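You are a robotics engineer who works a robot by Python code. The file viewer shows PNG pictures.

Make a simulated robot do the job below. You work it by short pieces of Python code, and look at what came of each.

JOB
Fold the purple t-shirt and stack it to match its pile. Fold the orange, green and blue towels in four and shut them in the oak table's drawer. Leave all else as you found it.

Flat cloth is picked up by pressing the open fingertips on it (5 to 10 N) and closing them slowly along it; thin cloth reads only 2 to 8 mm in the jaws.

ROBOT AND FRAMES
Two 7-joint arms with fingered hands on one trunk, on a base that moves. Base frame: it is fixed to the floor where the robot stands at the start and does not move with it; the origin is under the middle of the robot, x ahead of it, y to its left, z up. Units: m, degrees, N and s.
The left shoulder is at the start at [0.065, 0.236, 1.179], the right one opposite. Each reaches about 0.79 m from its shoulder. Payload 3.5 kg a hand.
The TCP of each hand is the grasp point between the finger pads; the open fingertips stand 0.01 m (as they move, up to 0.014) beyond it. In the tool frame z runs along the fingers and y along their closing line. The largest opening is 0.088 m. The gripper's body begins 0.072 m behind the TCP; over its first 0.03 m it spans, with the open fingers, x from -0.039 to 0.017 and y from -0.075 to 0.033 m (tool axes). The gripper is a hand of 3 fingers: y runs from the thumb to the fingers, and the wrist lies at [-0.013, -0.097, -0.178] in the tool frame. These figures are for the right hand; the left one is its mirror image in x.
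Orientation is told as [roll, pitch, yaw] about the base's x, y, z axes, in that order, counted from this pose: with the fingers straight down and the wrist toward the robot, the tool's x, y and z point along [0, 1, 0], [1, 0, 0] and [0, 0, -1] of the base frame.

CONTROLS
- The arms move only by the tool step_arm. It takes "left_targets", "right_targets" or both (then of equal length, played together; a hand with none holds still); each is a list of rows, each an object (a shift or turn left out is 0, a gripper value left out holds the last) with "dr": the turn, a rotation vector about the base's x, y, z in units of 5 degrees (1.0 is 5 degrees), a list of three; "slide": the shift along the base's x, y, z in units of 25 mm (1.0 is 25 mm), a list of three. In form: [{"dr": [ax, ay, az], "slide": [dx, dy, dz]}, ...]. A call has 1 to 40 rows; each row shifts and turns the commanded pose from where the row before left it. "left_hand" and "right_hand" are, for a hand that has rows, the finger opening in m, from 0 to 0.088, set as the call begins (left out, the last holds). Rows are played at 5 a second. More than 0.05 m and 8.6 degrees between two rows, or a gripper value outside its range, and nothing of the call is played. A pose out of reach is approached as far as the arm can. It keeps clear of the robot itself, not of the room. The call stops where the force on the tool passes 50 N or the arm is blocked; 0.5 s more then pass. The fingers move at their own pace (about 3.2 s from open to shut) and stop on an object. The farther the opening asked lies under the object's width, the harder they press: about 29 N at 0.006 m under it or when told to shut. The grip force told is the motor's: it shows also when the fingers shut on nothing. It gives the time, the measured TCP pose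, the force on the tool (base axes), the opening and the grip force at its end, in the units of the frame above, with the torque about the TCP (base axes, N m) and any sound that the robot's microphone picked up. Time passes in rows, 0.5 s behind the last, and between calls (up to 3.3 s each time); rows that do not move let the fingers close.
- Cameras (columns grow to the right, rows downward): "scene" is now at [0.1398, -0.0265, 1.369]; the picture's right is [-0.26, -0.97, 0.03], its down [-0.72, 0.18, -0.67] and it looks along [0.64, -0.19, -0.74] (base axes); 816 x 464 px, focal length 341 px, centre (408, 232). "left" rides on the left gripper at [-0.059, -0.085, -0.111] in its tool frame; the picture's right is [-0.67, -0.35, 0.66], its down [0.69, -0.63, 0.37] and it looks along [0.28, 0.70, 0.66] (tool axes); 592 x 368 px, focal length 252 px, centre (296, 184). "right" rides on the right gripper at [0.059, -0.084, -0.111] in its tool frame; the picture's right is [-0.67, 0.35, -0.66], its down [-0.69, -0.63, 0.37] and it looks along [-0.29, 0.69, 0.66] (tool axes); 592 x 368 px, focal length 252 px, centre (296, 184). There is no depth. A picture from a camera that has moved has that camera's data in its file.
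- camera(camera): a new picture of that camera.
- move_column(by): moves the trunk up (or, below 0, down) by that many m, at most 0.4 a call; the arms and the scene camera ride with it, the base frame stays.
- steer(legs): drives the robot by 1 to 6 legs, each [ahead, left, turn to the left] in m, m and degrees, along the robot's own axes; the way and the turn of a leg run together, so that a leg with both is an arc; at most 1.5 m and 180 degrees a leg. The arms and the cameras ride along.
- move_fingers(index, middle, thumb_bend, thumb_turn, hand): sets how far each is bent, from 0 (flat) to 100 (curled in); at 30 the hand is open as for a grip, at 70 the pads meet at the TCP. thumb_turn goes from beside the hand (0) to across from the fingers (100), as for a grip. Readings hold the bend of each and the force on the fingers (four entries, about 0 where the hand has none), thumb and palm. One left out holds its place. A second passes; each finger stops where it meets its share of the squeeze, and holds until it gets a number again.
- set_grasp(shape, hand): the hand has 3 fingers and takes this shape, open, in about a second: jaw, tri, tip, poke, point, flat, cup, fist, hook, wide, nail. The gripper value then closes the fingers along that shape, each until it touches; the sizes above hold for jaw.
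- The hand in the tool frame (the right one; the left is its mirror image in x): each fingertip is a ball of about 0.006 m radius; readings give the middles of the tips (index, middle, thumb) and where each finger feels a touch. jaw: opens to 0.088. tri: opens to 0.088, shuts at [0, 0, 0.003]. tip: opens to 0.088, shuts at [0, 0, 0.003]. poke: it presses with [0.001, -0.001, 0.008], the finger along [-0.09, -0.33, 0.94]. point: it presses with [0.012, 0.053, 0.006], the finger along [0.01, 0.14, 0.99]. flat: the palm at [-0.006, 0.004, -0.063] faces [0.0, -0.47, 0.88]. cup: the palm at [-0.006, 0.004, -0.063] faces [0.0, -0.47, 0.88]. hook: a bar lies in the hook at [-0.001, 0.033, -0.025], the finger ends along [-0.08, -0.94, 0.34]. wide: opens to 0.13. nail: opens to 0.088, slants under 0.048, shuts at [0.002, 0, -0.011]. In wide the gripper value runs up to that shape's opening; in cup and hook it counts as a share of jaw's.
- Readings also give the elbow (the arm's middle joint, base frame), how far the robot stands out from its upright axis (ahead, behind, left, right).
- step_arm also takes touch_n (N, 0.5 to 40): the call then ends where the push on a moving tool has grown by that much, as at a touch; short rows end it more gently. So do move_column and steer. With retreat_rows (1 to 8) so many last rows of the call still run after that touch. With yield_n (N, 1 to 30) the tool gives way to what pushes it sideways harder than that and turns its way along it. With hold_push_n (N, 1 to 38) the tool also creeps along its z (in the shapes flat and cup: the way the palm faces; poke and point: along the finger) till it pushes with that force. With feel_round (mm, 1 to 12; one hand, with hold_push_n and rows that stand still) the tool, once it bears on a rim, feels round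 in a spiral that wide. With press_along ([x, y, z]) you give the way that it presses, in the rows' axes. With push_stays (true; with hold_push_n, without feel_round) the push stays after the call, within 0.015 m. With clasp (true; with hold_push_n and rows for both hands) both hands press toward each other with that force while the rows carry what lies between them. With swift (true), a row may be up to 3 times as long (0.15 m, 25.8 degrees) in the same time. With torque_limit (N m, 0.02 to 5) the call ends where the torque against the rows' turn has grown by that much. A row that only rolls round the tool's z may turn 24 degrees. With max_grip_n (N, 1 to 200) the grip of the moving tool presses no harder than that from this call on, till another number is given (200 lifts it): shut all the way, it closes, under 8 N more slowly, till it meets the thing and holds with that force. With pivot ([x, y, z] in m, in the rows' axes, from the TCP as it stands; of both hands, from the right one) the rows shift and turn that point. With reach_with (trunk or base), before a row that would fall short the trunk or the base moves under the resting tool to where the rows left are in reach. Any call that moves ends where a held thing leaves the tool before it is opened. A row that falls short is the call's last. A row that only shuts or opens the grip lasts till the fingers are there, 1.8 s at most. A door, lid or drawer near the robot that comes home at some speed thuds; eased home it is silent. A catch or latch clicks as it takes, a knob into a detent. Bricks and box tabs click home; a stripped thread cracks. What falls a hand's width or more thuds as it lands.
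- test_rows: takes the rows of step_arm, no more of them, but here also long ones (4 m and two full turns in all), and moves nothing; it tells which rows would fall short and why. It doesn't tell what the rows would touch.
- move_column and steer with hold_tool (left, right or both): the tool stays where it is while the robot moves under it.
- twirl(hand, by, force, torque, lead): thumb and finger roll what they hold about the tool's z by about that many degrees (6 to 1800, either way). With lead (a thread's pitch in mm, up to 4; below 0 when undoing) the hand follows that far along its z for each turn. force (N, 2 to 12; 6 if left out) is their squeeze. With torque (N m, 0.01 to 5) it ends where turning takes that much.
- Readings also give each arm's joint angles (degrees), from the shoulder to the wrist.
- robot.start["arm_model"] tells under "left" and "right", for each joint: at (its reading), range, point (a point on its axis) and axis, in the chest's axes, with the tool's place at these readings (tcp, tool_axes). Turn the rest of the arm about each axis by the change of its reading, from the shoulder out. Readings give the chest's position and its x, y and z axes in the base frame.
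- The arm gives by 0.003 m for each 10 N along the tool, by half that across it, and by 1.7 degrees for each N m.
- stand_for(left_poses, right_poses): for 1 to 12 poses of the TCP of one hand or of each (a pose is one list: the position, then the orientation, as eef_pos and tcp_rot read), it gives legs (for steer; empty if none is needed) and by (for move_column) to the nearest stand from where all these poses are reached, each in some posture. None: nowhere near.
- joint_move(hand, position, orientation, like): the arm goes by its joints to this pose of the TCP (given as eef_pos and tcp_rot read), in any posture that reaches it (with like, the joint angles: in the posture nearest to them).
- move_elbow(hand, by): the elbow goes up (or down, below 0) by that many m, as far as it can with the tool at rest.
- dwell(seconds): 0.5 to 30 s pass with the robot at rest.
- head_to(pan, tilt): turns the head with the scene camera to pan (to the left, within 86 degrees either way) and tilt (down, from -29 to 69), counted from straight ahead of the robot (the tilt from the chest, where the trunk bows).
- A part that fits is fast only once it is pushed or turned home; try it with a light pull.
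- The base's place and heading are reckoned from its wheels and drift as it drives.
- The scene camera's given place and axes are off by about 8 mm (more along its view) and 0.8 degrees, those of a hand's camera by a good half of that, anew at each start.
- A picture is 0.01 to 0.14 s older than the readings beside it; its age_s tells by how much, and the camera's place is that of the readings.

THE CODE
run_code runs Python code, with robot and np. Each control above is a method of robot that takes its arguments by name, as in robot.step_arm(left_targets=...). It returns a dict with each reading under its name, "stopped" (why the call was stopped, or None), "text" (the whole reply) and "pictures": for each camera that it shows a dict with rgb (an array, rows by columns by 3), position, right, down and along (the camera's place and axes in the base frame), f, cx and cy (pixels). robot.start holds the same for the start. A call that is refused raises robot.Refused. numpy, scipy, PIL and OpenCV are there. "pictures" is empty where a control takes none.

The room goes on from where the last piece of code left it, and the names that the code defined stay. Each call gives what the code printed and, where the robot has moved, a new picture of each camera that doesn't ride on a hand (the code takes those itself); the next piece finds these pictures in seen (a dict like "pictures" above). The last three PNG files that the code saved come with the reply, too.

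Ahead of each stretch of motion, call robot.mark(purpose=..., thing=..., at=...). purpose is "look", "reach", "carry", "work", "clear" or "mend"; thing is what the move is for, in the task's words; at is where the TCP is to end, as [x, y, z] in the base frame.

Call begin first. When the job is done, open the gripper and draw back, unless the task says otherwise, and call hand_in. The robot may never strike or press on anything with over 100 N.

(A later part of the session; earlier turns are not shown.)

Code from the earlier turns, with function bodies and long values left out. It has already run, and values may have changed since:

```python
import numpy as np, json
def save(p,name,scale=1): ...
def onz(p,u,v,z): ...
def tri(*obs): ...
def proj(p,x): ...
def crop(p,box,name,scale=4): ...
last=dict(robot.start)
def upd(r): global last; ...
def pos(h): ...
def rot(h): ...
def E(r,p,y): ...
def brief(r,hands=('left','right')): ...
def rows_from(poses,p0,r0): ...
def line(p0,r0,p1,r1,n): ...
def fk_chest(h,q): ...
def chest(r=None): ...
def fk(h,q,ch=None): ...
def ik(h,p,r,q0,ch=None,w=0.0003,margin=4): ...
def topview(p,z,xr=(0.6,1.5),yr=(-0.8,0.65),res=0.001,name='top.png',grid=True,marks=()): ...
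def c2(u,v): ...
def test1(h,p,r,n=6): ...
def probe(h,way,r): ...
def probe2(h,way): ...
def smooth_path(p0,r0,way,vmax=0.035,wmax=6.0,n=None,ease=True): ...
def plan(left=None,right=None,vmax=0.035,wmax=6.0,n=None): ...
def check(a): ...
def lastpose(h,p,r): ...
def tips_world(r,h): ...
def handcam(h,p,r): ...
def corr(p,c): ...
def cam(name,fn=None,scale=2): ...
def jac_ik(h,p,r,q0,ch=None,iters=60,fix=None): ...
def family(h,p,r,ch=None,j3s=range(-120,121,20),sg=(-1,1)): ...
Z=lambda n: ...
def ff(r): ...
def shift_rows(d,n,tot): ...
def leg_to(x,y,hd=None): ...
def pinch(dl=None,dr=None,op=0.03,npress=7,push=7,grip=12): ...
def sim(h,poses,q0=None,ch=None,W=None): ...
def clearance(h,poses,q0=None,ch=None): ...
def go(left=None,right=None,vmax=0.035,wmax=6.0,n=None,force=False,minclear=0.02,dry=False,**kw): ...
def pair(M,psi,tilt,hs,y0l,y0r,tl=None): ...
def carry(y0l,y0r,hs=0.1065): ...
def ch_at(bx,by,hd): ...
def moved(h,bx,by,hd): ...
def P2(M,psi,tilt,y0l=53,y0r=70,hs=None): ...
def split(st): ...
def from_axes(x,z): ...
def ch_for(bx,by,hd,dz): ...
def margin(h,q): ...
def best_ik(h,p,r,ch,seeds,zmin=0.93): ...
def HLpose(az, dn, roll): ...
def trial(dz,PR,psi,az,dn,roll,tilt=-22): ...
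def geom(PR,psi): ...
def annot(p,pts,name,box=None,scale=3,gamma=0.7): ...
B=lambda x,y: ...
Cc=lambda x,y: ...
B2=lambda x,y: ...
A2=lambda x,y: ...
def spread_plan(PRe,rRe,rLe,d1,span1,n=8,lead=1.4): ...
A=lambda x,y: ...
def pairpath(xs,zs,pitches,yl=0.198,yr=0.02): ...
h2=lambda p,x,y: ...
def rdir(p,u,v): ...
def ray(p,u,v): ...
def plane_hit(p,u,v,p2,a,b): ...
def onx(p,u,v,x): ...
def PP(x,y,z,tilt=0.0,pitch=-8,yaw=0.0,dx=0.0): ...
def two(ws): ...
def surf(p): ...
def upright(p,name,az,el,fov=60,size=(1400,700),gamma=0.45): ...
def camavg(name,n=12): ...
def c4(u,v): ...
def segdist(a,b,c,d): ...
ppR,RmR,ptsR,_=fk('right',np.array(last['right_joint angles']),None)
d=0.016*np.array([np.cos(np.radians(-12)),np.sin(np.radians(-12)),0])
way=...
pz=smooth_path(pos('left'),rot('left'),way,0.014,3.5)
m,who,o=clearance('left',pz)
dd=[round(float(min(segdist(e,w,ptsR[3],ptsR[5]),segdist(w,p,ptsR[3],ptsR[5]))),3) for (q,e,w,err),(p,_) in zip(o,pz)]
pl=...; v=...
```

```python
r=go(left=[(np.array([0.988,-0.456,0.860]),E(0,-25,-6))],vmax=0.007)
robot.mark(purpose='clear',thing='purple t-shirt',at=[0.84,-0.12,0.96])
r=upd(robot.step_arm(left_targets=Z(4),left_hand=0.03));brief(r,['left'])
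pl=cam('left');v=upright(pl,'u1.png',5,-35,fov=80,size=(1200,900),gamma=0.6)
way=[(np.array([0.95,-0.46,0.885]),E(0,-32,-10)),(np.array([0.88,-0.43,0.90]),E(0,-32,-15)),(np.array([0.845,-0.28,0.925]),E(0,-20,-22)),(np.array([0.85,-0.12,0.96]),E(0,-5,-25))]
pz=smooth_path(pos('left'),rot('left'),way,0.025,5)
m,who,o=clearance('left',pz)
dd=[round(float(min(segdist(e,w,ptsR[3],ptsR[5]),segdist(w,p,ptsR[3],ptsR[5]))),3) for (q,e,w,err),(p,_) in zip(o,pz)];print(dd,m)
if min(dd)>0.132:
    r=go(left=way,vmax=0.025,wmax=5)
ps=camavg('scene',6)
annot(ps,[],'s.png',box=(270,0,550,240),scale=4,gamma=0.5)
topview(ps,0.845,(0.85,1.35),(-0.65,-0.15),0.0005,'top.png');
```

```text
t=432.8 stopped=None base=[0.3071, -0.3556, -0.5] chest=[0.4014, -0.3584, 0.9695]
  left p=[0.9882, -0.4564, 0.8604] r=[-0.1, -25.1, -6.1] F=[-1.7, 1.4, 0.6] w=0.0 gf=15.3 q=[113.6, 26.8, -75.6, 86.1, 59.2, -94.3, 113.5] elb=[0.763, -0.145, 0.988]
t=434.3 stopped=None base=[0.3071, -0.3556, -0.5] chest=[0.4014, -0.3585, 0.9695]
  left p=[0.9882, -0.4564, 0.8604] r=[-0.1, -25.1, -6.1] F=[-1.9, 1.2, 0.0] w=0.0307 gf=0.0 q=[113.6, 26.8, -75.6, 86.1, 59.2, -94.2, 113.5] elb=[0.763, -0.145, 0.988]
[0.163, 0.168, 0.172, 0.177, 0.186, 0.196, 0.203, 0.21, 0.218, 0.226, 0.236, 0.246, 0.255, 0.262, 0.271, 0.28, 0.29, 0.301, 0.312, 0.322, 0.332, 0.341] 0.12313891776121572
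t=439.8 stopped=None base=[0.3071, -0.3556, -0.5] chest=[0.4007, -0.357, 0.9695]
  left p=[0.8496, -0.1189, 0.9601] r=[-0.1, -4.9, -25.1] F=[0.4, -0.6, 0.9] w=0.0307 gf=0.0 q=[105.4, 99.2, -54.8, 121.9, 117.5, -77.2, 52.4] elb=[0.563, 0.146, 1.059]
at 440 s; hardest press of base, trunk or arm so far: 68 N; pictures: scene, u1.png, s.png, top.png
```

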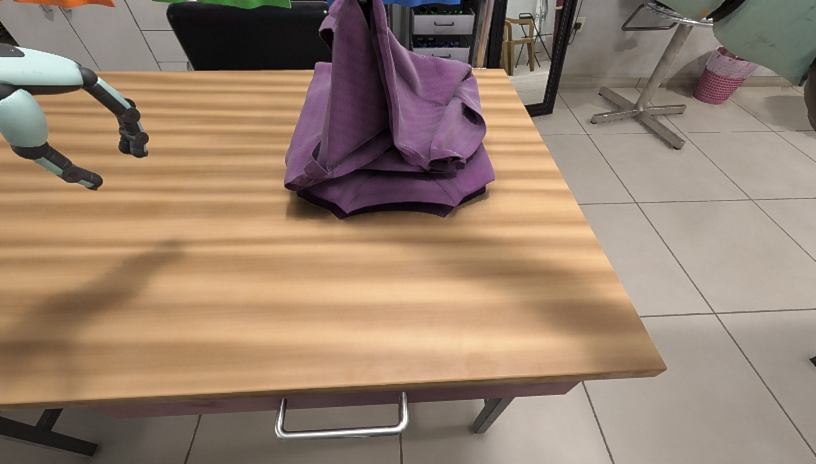

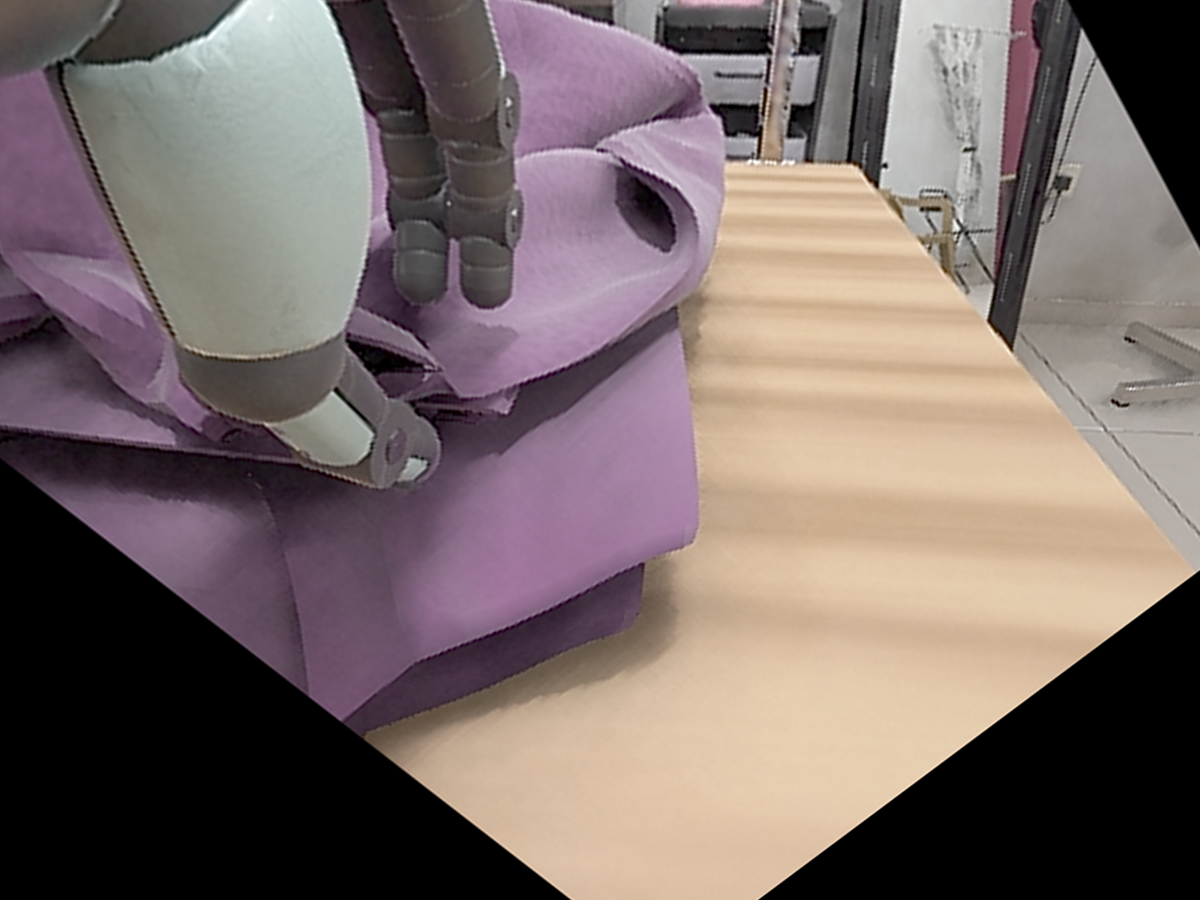

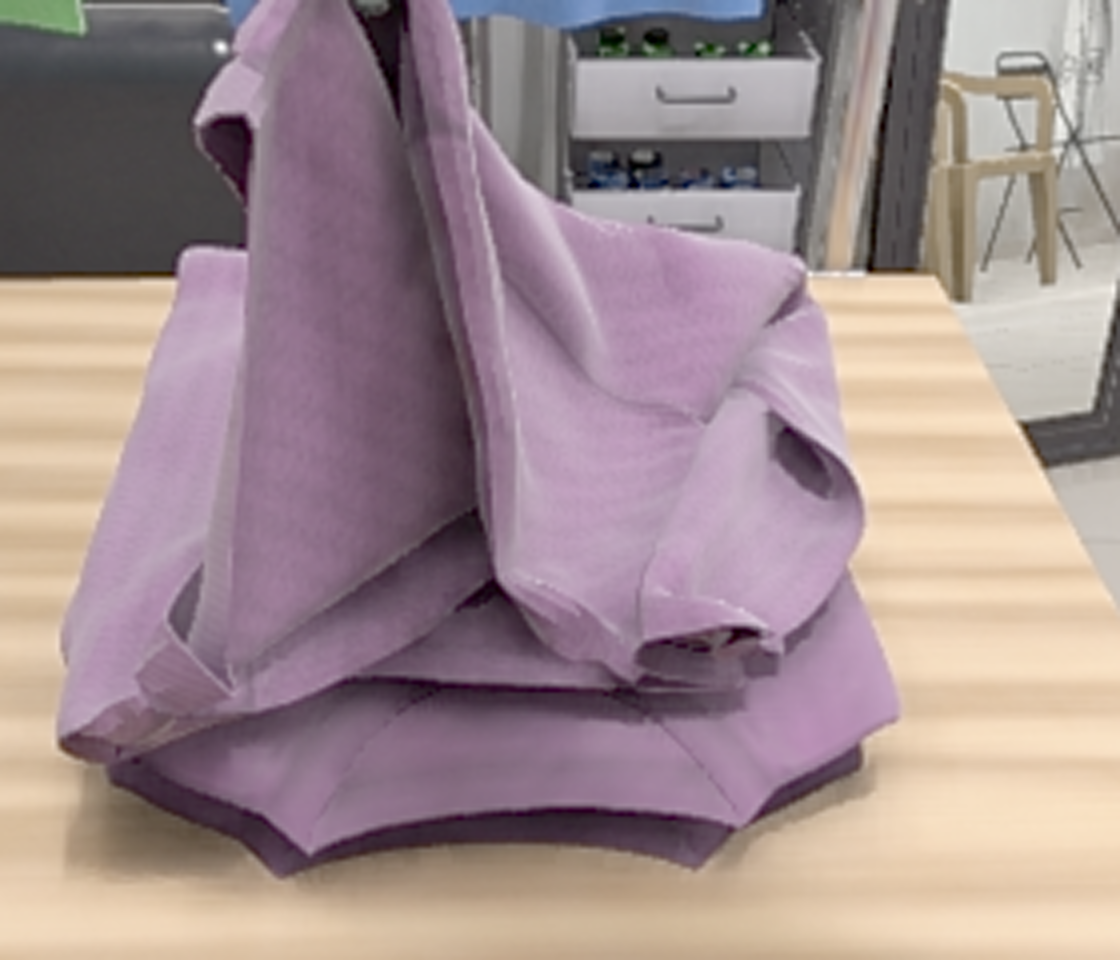

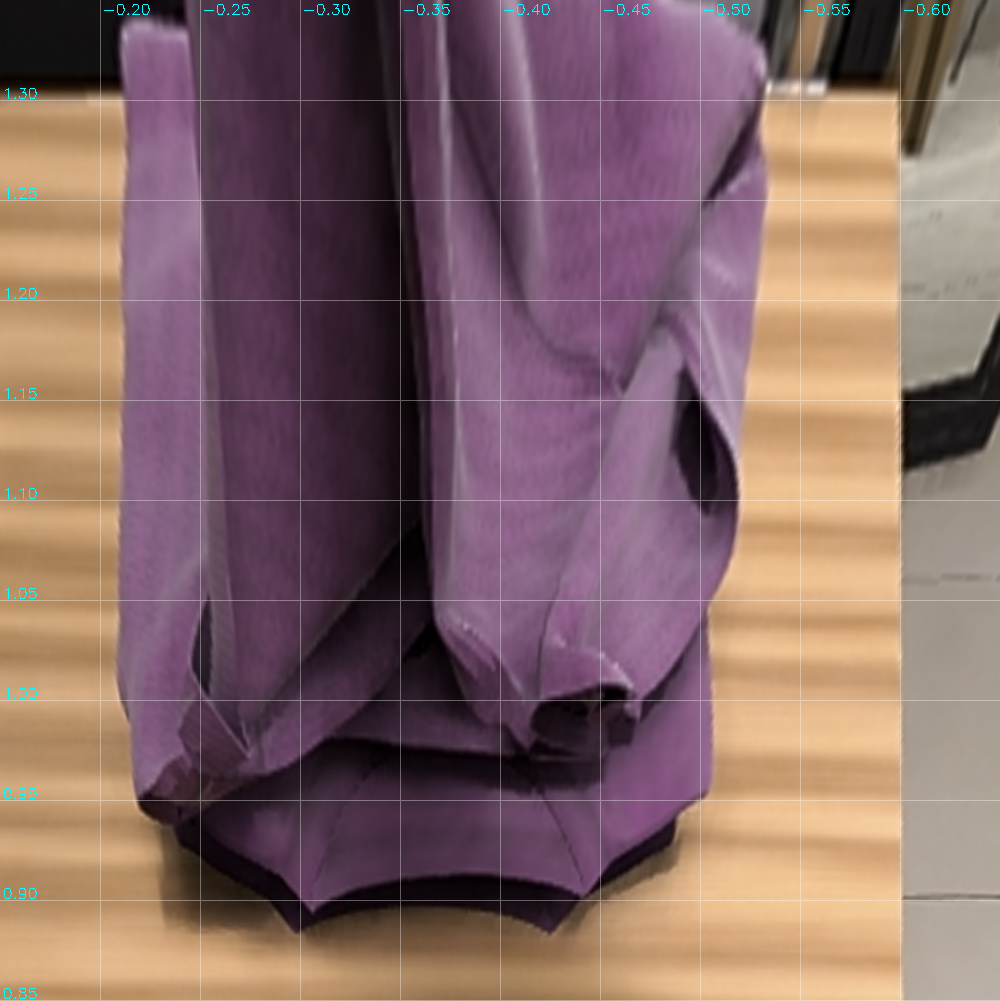

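```python
robot.mark(purpose='mend',thing='purple t-shirt',at=[1.02,-0.352,0.965])
way=[(np.array([1.05,-0.333,0.998]),E(0,-28,16)),(np.array([1.02,-0.352,0.965]),E(0,-28,12))]
r=go(right=way,vmax=0.012,wmax=2.5)
ps=camavg('scene',6);pr=camavg('right',4)
annot(ps,[],'s.png',box=(270,0,550,240),scale=4,gamma=0.5)
v=upright(pr,'u1.png',-12,-42,fov=85,size=(1300,900),gamma=0.45)
```

```text
t=442.5 stopped=None base=[0.3071, -0.3556, -0.5] chest=[0.4006, -0.3572, 0.9695]
  right p=[1.0191, -0.352, 0.9649] r=[-0.2, -27.9, 12.1] F=[2.2, 1.9, 1.4] w=0.0 gf=6.8 q=[128.0, 47.4, -84.7, 92.3, 67.3, -71.8, 98.0] elb=[0.732, -0.662, 1.082]
at 443 s; hardest press of base, trunk or arm so far: 68 N; pictures: scene, s.png, u1.png
```

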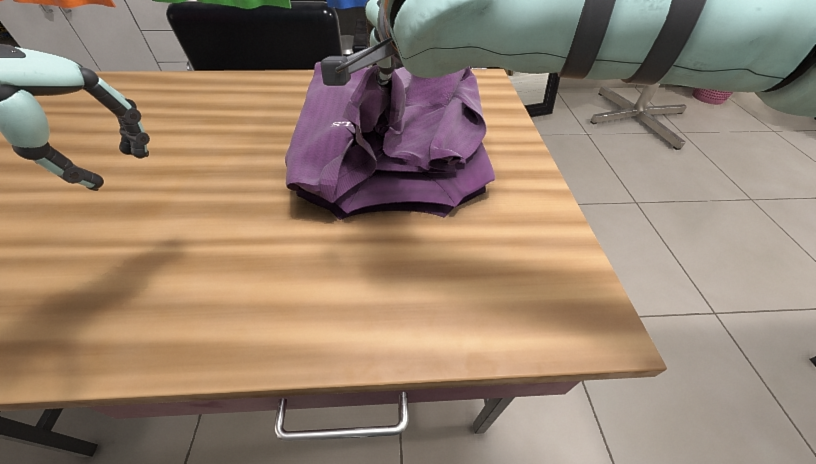

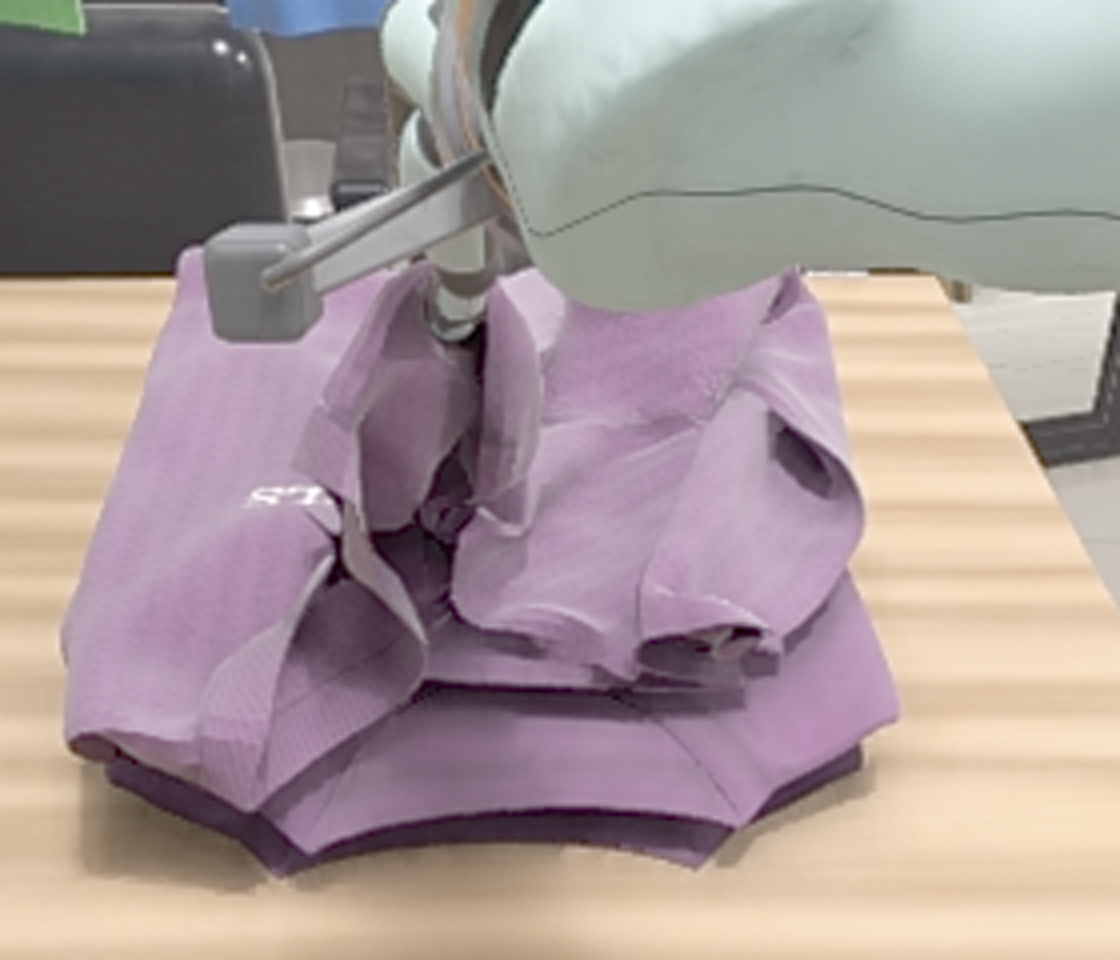

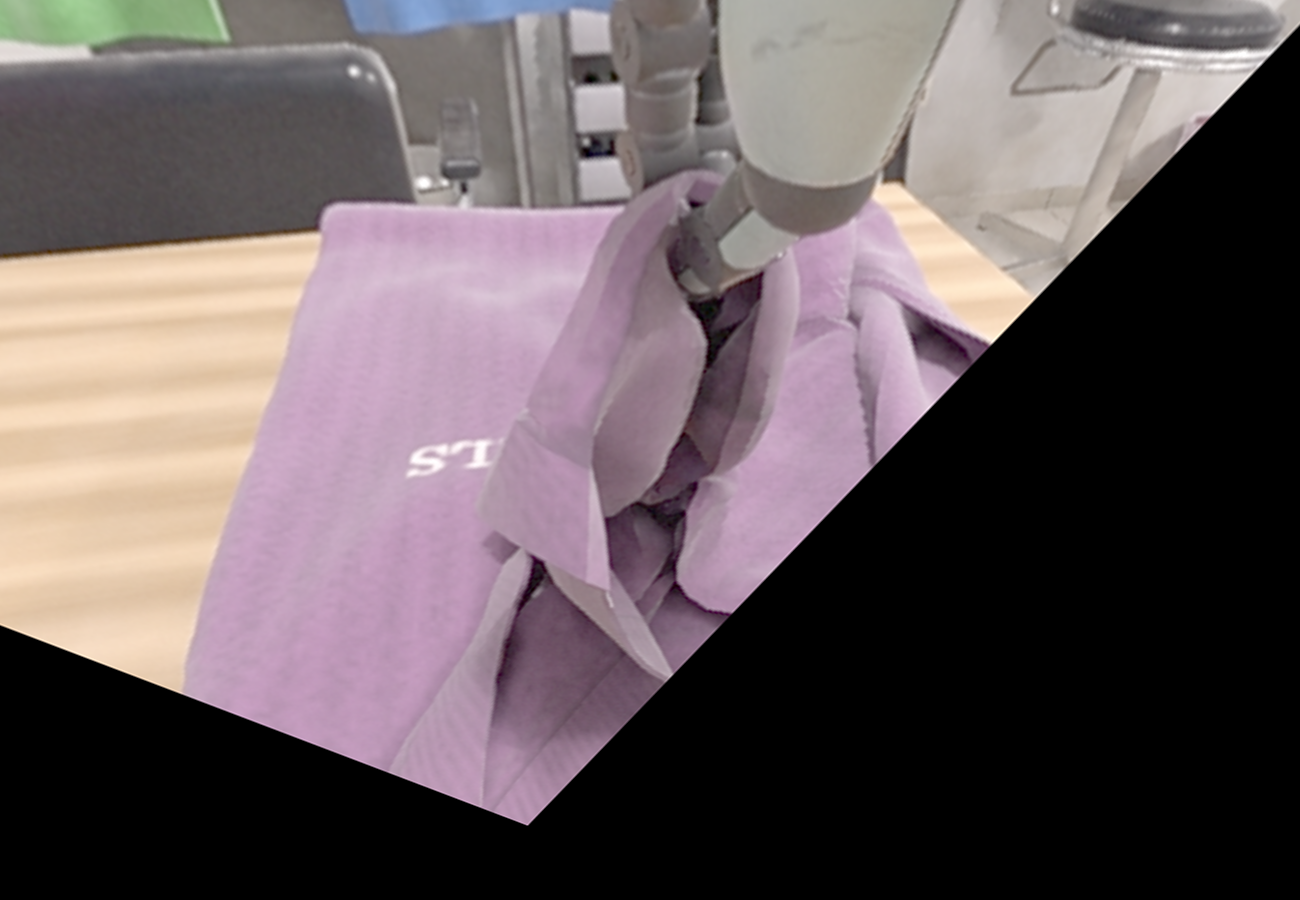

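```python
robot.mark(purpose='mend',thing='purple t-shirt',at=[0.95,-0.488,0.878])
way=[(np.array([0.995,-0.405,0.957]),E(0,-28,10)),(np.array([0.968,-0.46,0.922]),E(0,-30,7)),(np.array([0.95,-0.488,0.878]),E(0,-34,5))]
r=go(right=way,vmax=0.012,wmax=2.5)
ps=camavg('scene',6);pr=camavg('right',6)
annot(ps,[],'s.png',box=(270,0,550,240),scale=4,gamma=0.5)
v=upright(pr,'u1.png',-15,-30,fov=85,size=(1300,900),gamma=0.45)
```

```text
t=447.0 stopped=None base=[0.3071, -0.3556, -0.5] chest=[0.4005, -0.3576, 0.9691]
  right p=[0.9502, -0.4885, 0.8782] r=[0.3, -34.1, 4.8] F=[1.4, 0.2, 1.1] w=0.0 gf=7.1 q=[113.5, 71.1, -87.7, 126.1, 45.6, -83.1, 121.8] elb=[0.682, -0.784, 1.036]
at 448 s; hardest press of base, trunk or arm so far: 68 N; pictures: scene, s.png, u1.png
```

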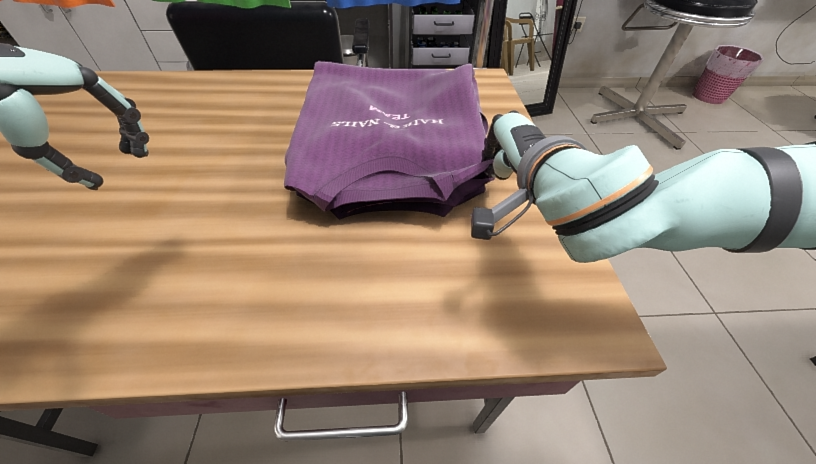

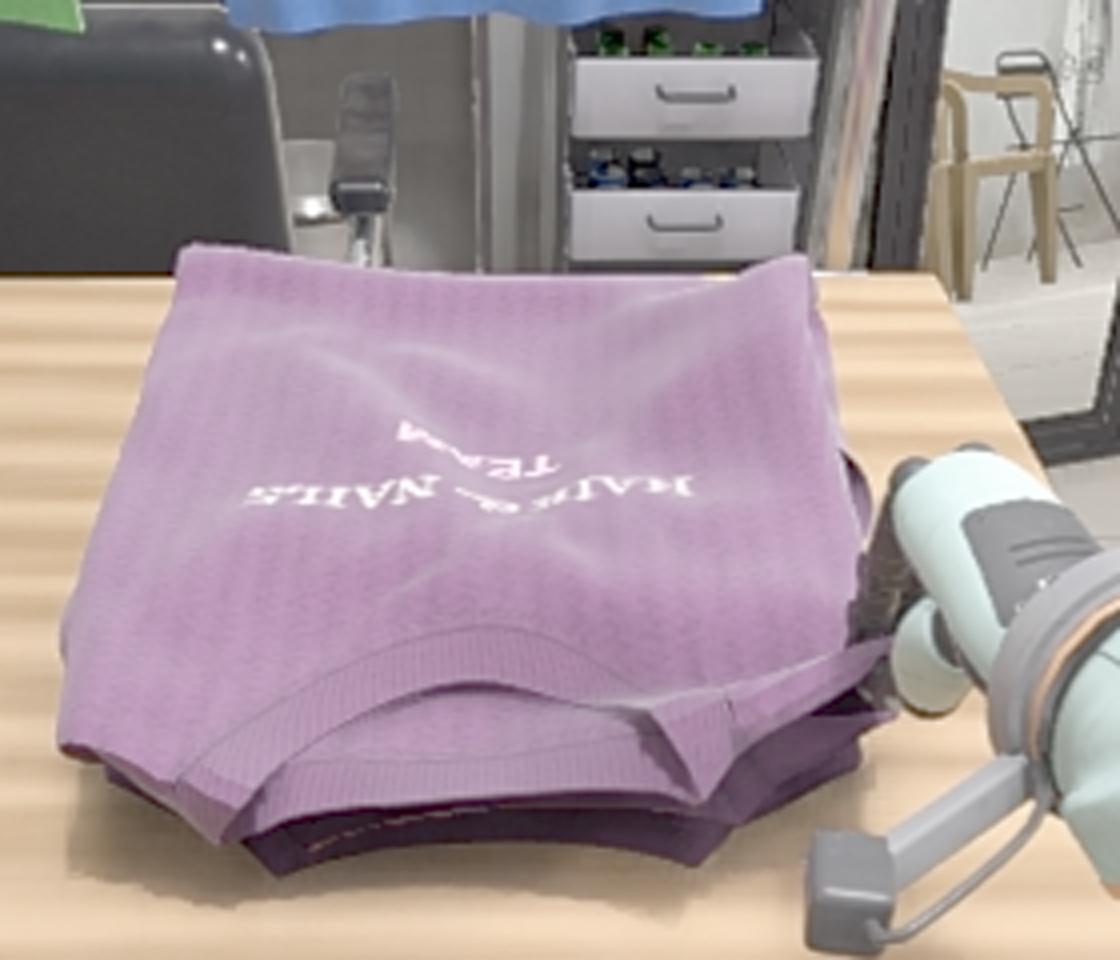

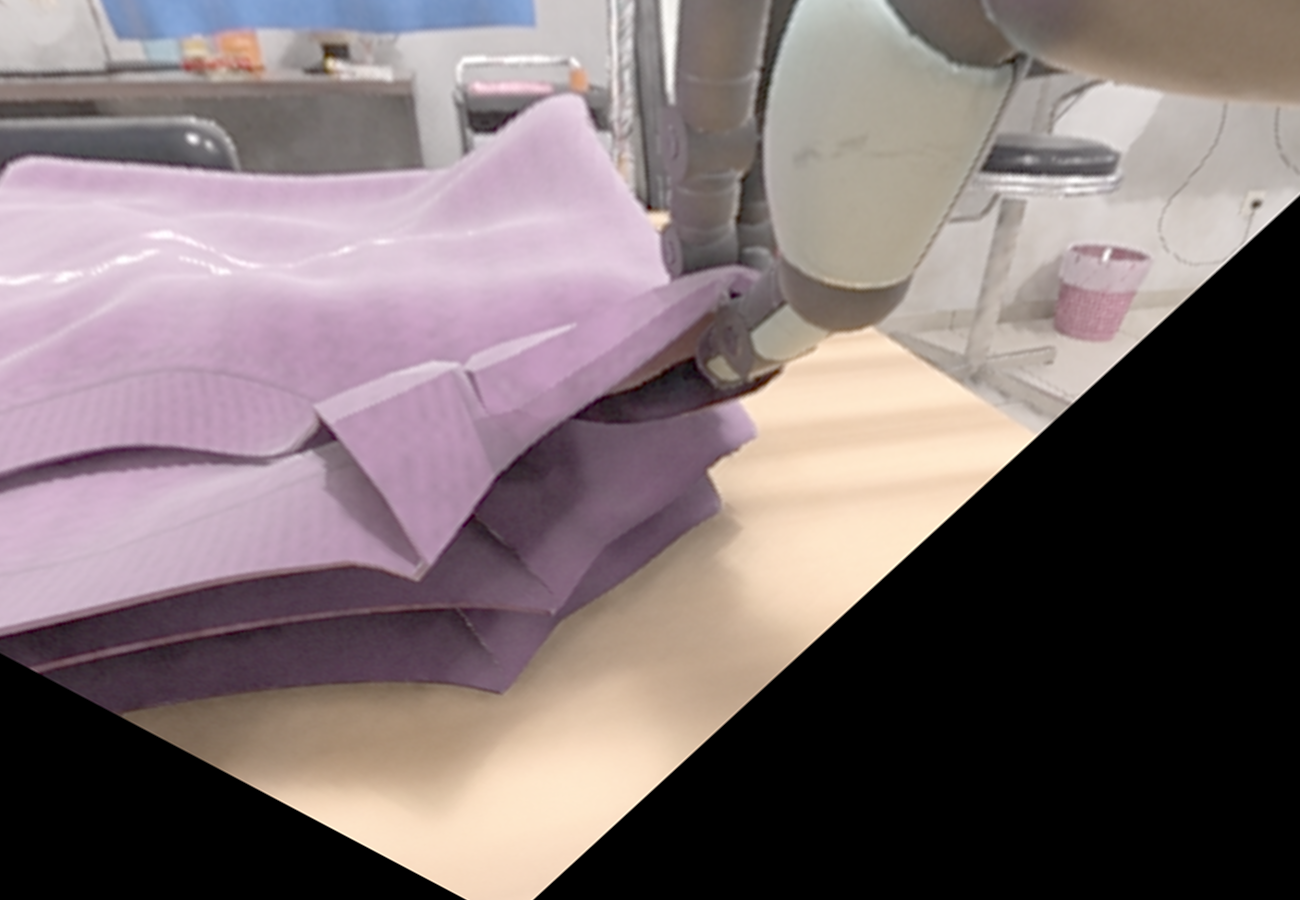

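```python
r=go(right=[(np.array([0.956,-0.492,0.863]),E(0,-36,5))],vmax=0.007)
robot.mark(purpose='clear',thing='purple t-shirt',at=[0.86,-0.56,0.93])
r=upd(robot.step_arm(right_targets=shift_rows(np.array([-0.002,0,0.004]),4,5),right_hand=0.03));brief(r,['right'])
way=[(np.array([0.912,-0.497,0.872]),E(0,-36,5)),(np.array([0.875,-0.54,0.90]),E(0,-28,10)),(np.array([0.86,-0.58,0.93]),E(0,-20,15))]
r=go(right=way,vmax=0.018,wmax=4)
ps=camavg('scene',6);pr=camavg('right',6)
annot(ps,[],'s.png',box=(270,20,550,240),scale=4,gamma=0.6)
v=upright(pr,'u1.png',22,-20,fov=70,size=(1300,800),gamma=0.55)
topview(ps,0.855,(0.85,1.35),(-0.65,-0.15),0.0005,'top.png');
```

```text
t=448.8 stopped=None base=[0.3071, -0.3556, -0.5] chest=[0.3998, -0.3576, 0.9701]
  right p=[0.9556, -0.4926, 0.8625] r=[-0.3, -35.8, 5.2] F=[1.3, 1.0, 2.0] w=0.0 gf=7.0 q=[111.1, 70.5, -89.4, 125.4, 39.5, -82.3, 123.8] elb=[0.683, -0.785, 1.027]
t=450.1 stopped=None base=[0.3071, -0.3556, -0.5] chest=[0.4001, -0.3577, 0.97]
  right p=[0.9536, -0.4926, 0.8671] r=[-0.2, -35.8, 5.1] F=[2.0, 1.0, -0.3] w=0.0311 gf=0.0 q=[111.5, 70.9, -89.0, 125.9, 40.5, -82.7, 123.5] elb=[0.682, -0.786, 1.029]
t=453.3 stopped=None base=[0.3071, -0.3556, -0.5] chest=[0.3995, -0.358, 0.9704]
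  right p=[0.8599, -0.5804, 0.93] r=[0.3, -20.1, 14.8] F=[1.0, 2.2, -0.5] w=0.0311 gf=0.1 q=[123.1, 102.0, -84.7, 136.2, 78.0, -59.5, 80.0] elb=[0.542, -0.865, 1.071]
at 453 s; hardest press of base, trunk or arm so far: 68 N; pictures: scene, s.png, u1.png, top.png
```

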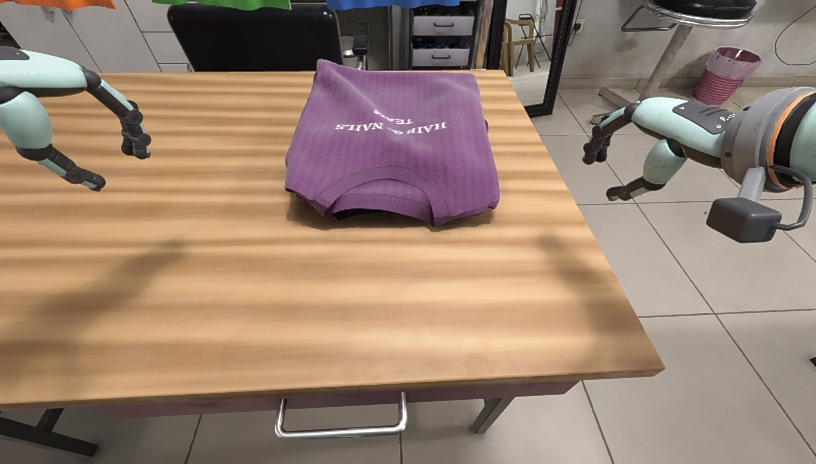

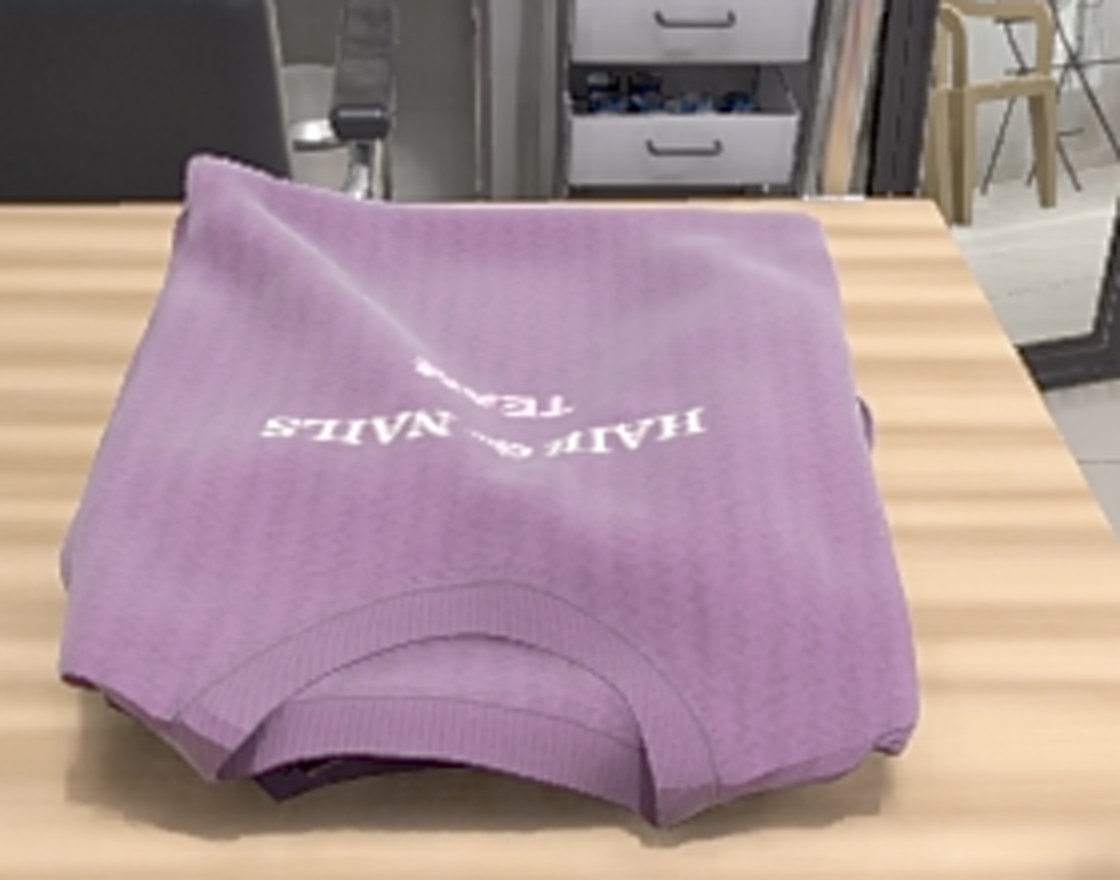

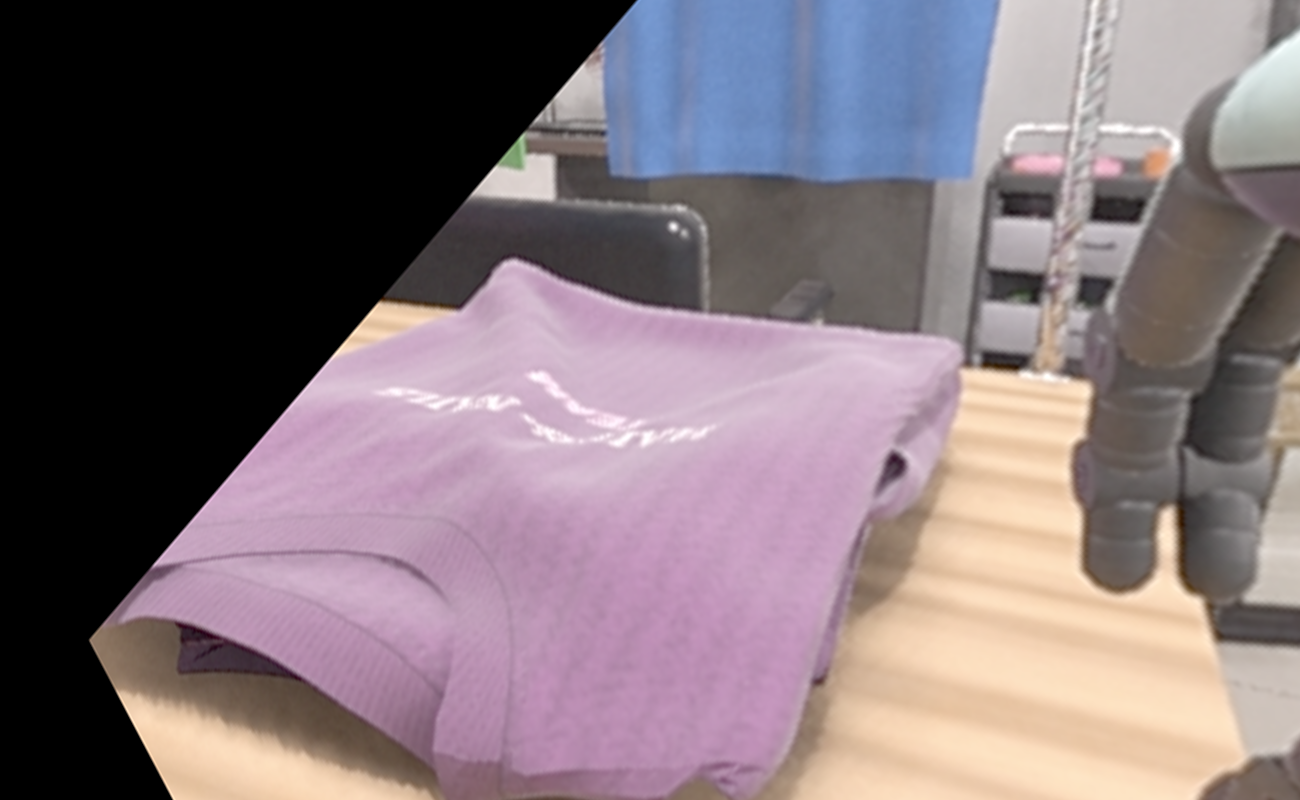

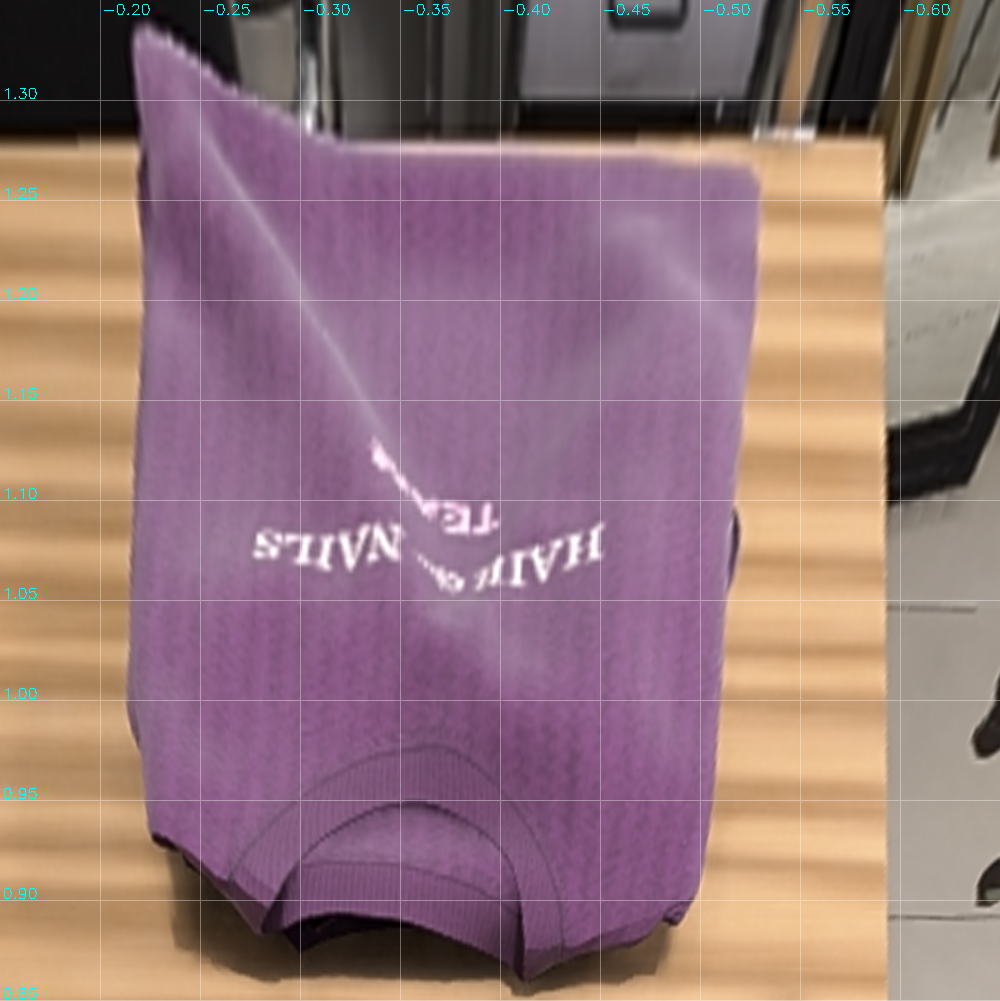

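```python
S=lambda u,v_:(ps,270+u/4,20+v_/4)
print('far left',tri(S(200,154),(v,513,258)))
print('far right',tri(S(818,218),(v,958,345)))
print('TEAM M',tri(S(420,362),(v,535,375)))
print('H',tri(S(703,412),(v,712,428)))
print('S',tri(S(265,432),(v,380,392)))
print('R shoulder',tri(S(880,742),(v,712,766)))
print('L neck',tri(S(218,778),(v,118,622)))
print('collar mid',tri(S(490,635),(v,330,552)))
print('pile L neck',tri(S(278,799),(v,180,672)))
for z in (0.815,0.83): print('R neck',onz(*S(660,828),z).round(3))
```

```text
far left (array([ 1.2647, -0.2348,  0.8851]), [0.0006, 0.0006])
far right (array([ 1.2369, -0.5238,  0.8654]), [0.0002, 0.0002])
TEAM M (array([ 1.105 , -0.3383,  0.8664]), [0.0006, 0.0006])
H (array([ 1.0526, -0.4458,  0.874 ]), [0.0005, 0.0005])
S (array([ 1.0607, -0.2802,  0.8637]), [0.0002, 0.0002])
R shoulder (array([ 0.9145, -0.492 ,  0.8361]), [0.0011, 0.0011])
L neck (array([ 0.9182, -0.2718,  0.8227]), [0.0012, 0.0012])
collar mid (array([ 0.9292, -0.3634,  0.868 ]), [0.0024, 0.0024])
pile L neck (array([ 0.926 , -0.2883,  0.8023]), [0.0002, 0.0002])
R neck [ 0.896 -0.418  0.815]
R neck [ 0.883 -0.416  0.83 ]
at 453 s; hardest press of base, trunk or arm so far: 68 N; pictures: none, as the robot has not moved
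```

```python
ps_shirt=ps
robot.mark(purpose='look',thing='orange, green and blue towels',at=list(map(float,pos('right'))))
r=upd(robot.head_to(pan=8,tilt=3))
print(last['chest position'],last['chest axes'],last['stands out'],last['trunk travel left (down, up)'])
ps=camavg('scene',6);pr=camavg('right',6);pl=camavg('left',6)
def saveavg(p,name,scale=2,gamma=1.0): annot(p,[],name,scale=scale,gamma=gamma)
saveavg(ps,'s.png');saveavg(pr,'r.png');saveavg(pl,'l.png')
print(ps['position'],ps['along'])
```

```text
[0.3994, -0.3581, 0.9704] [[0.9233, -0.0067, -0.3841], [0.0072, 1.0, -0.0001], [0.3841, -0.0027, 0.9233]] [0.59, 0.26, 0.57, 0.58] [-0.068, 0.386]
[ 0.60729866 -0.34584093  1.18326882] [ 0.89408561  0.13787793 -0.42614622]
at 455 s; hardest press of base, trunk or arm so far: 68 N; pictures: scene, s.png, r.png, l.png
```

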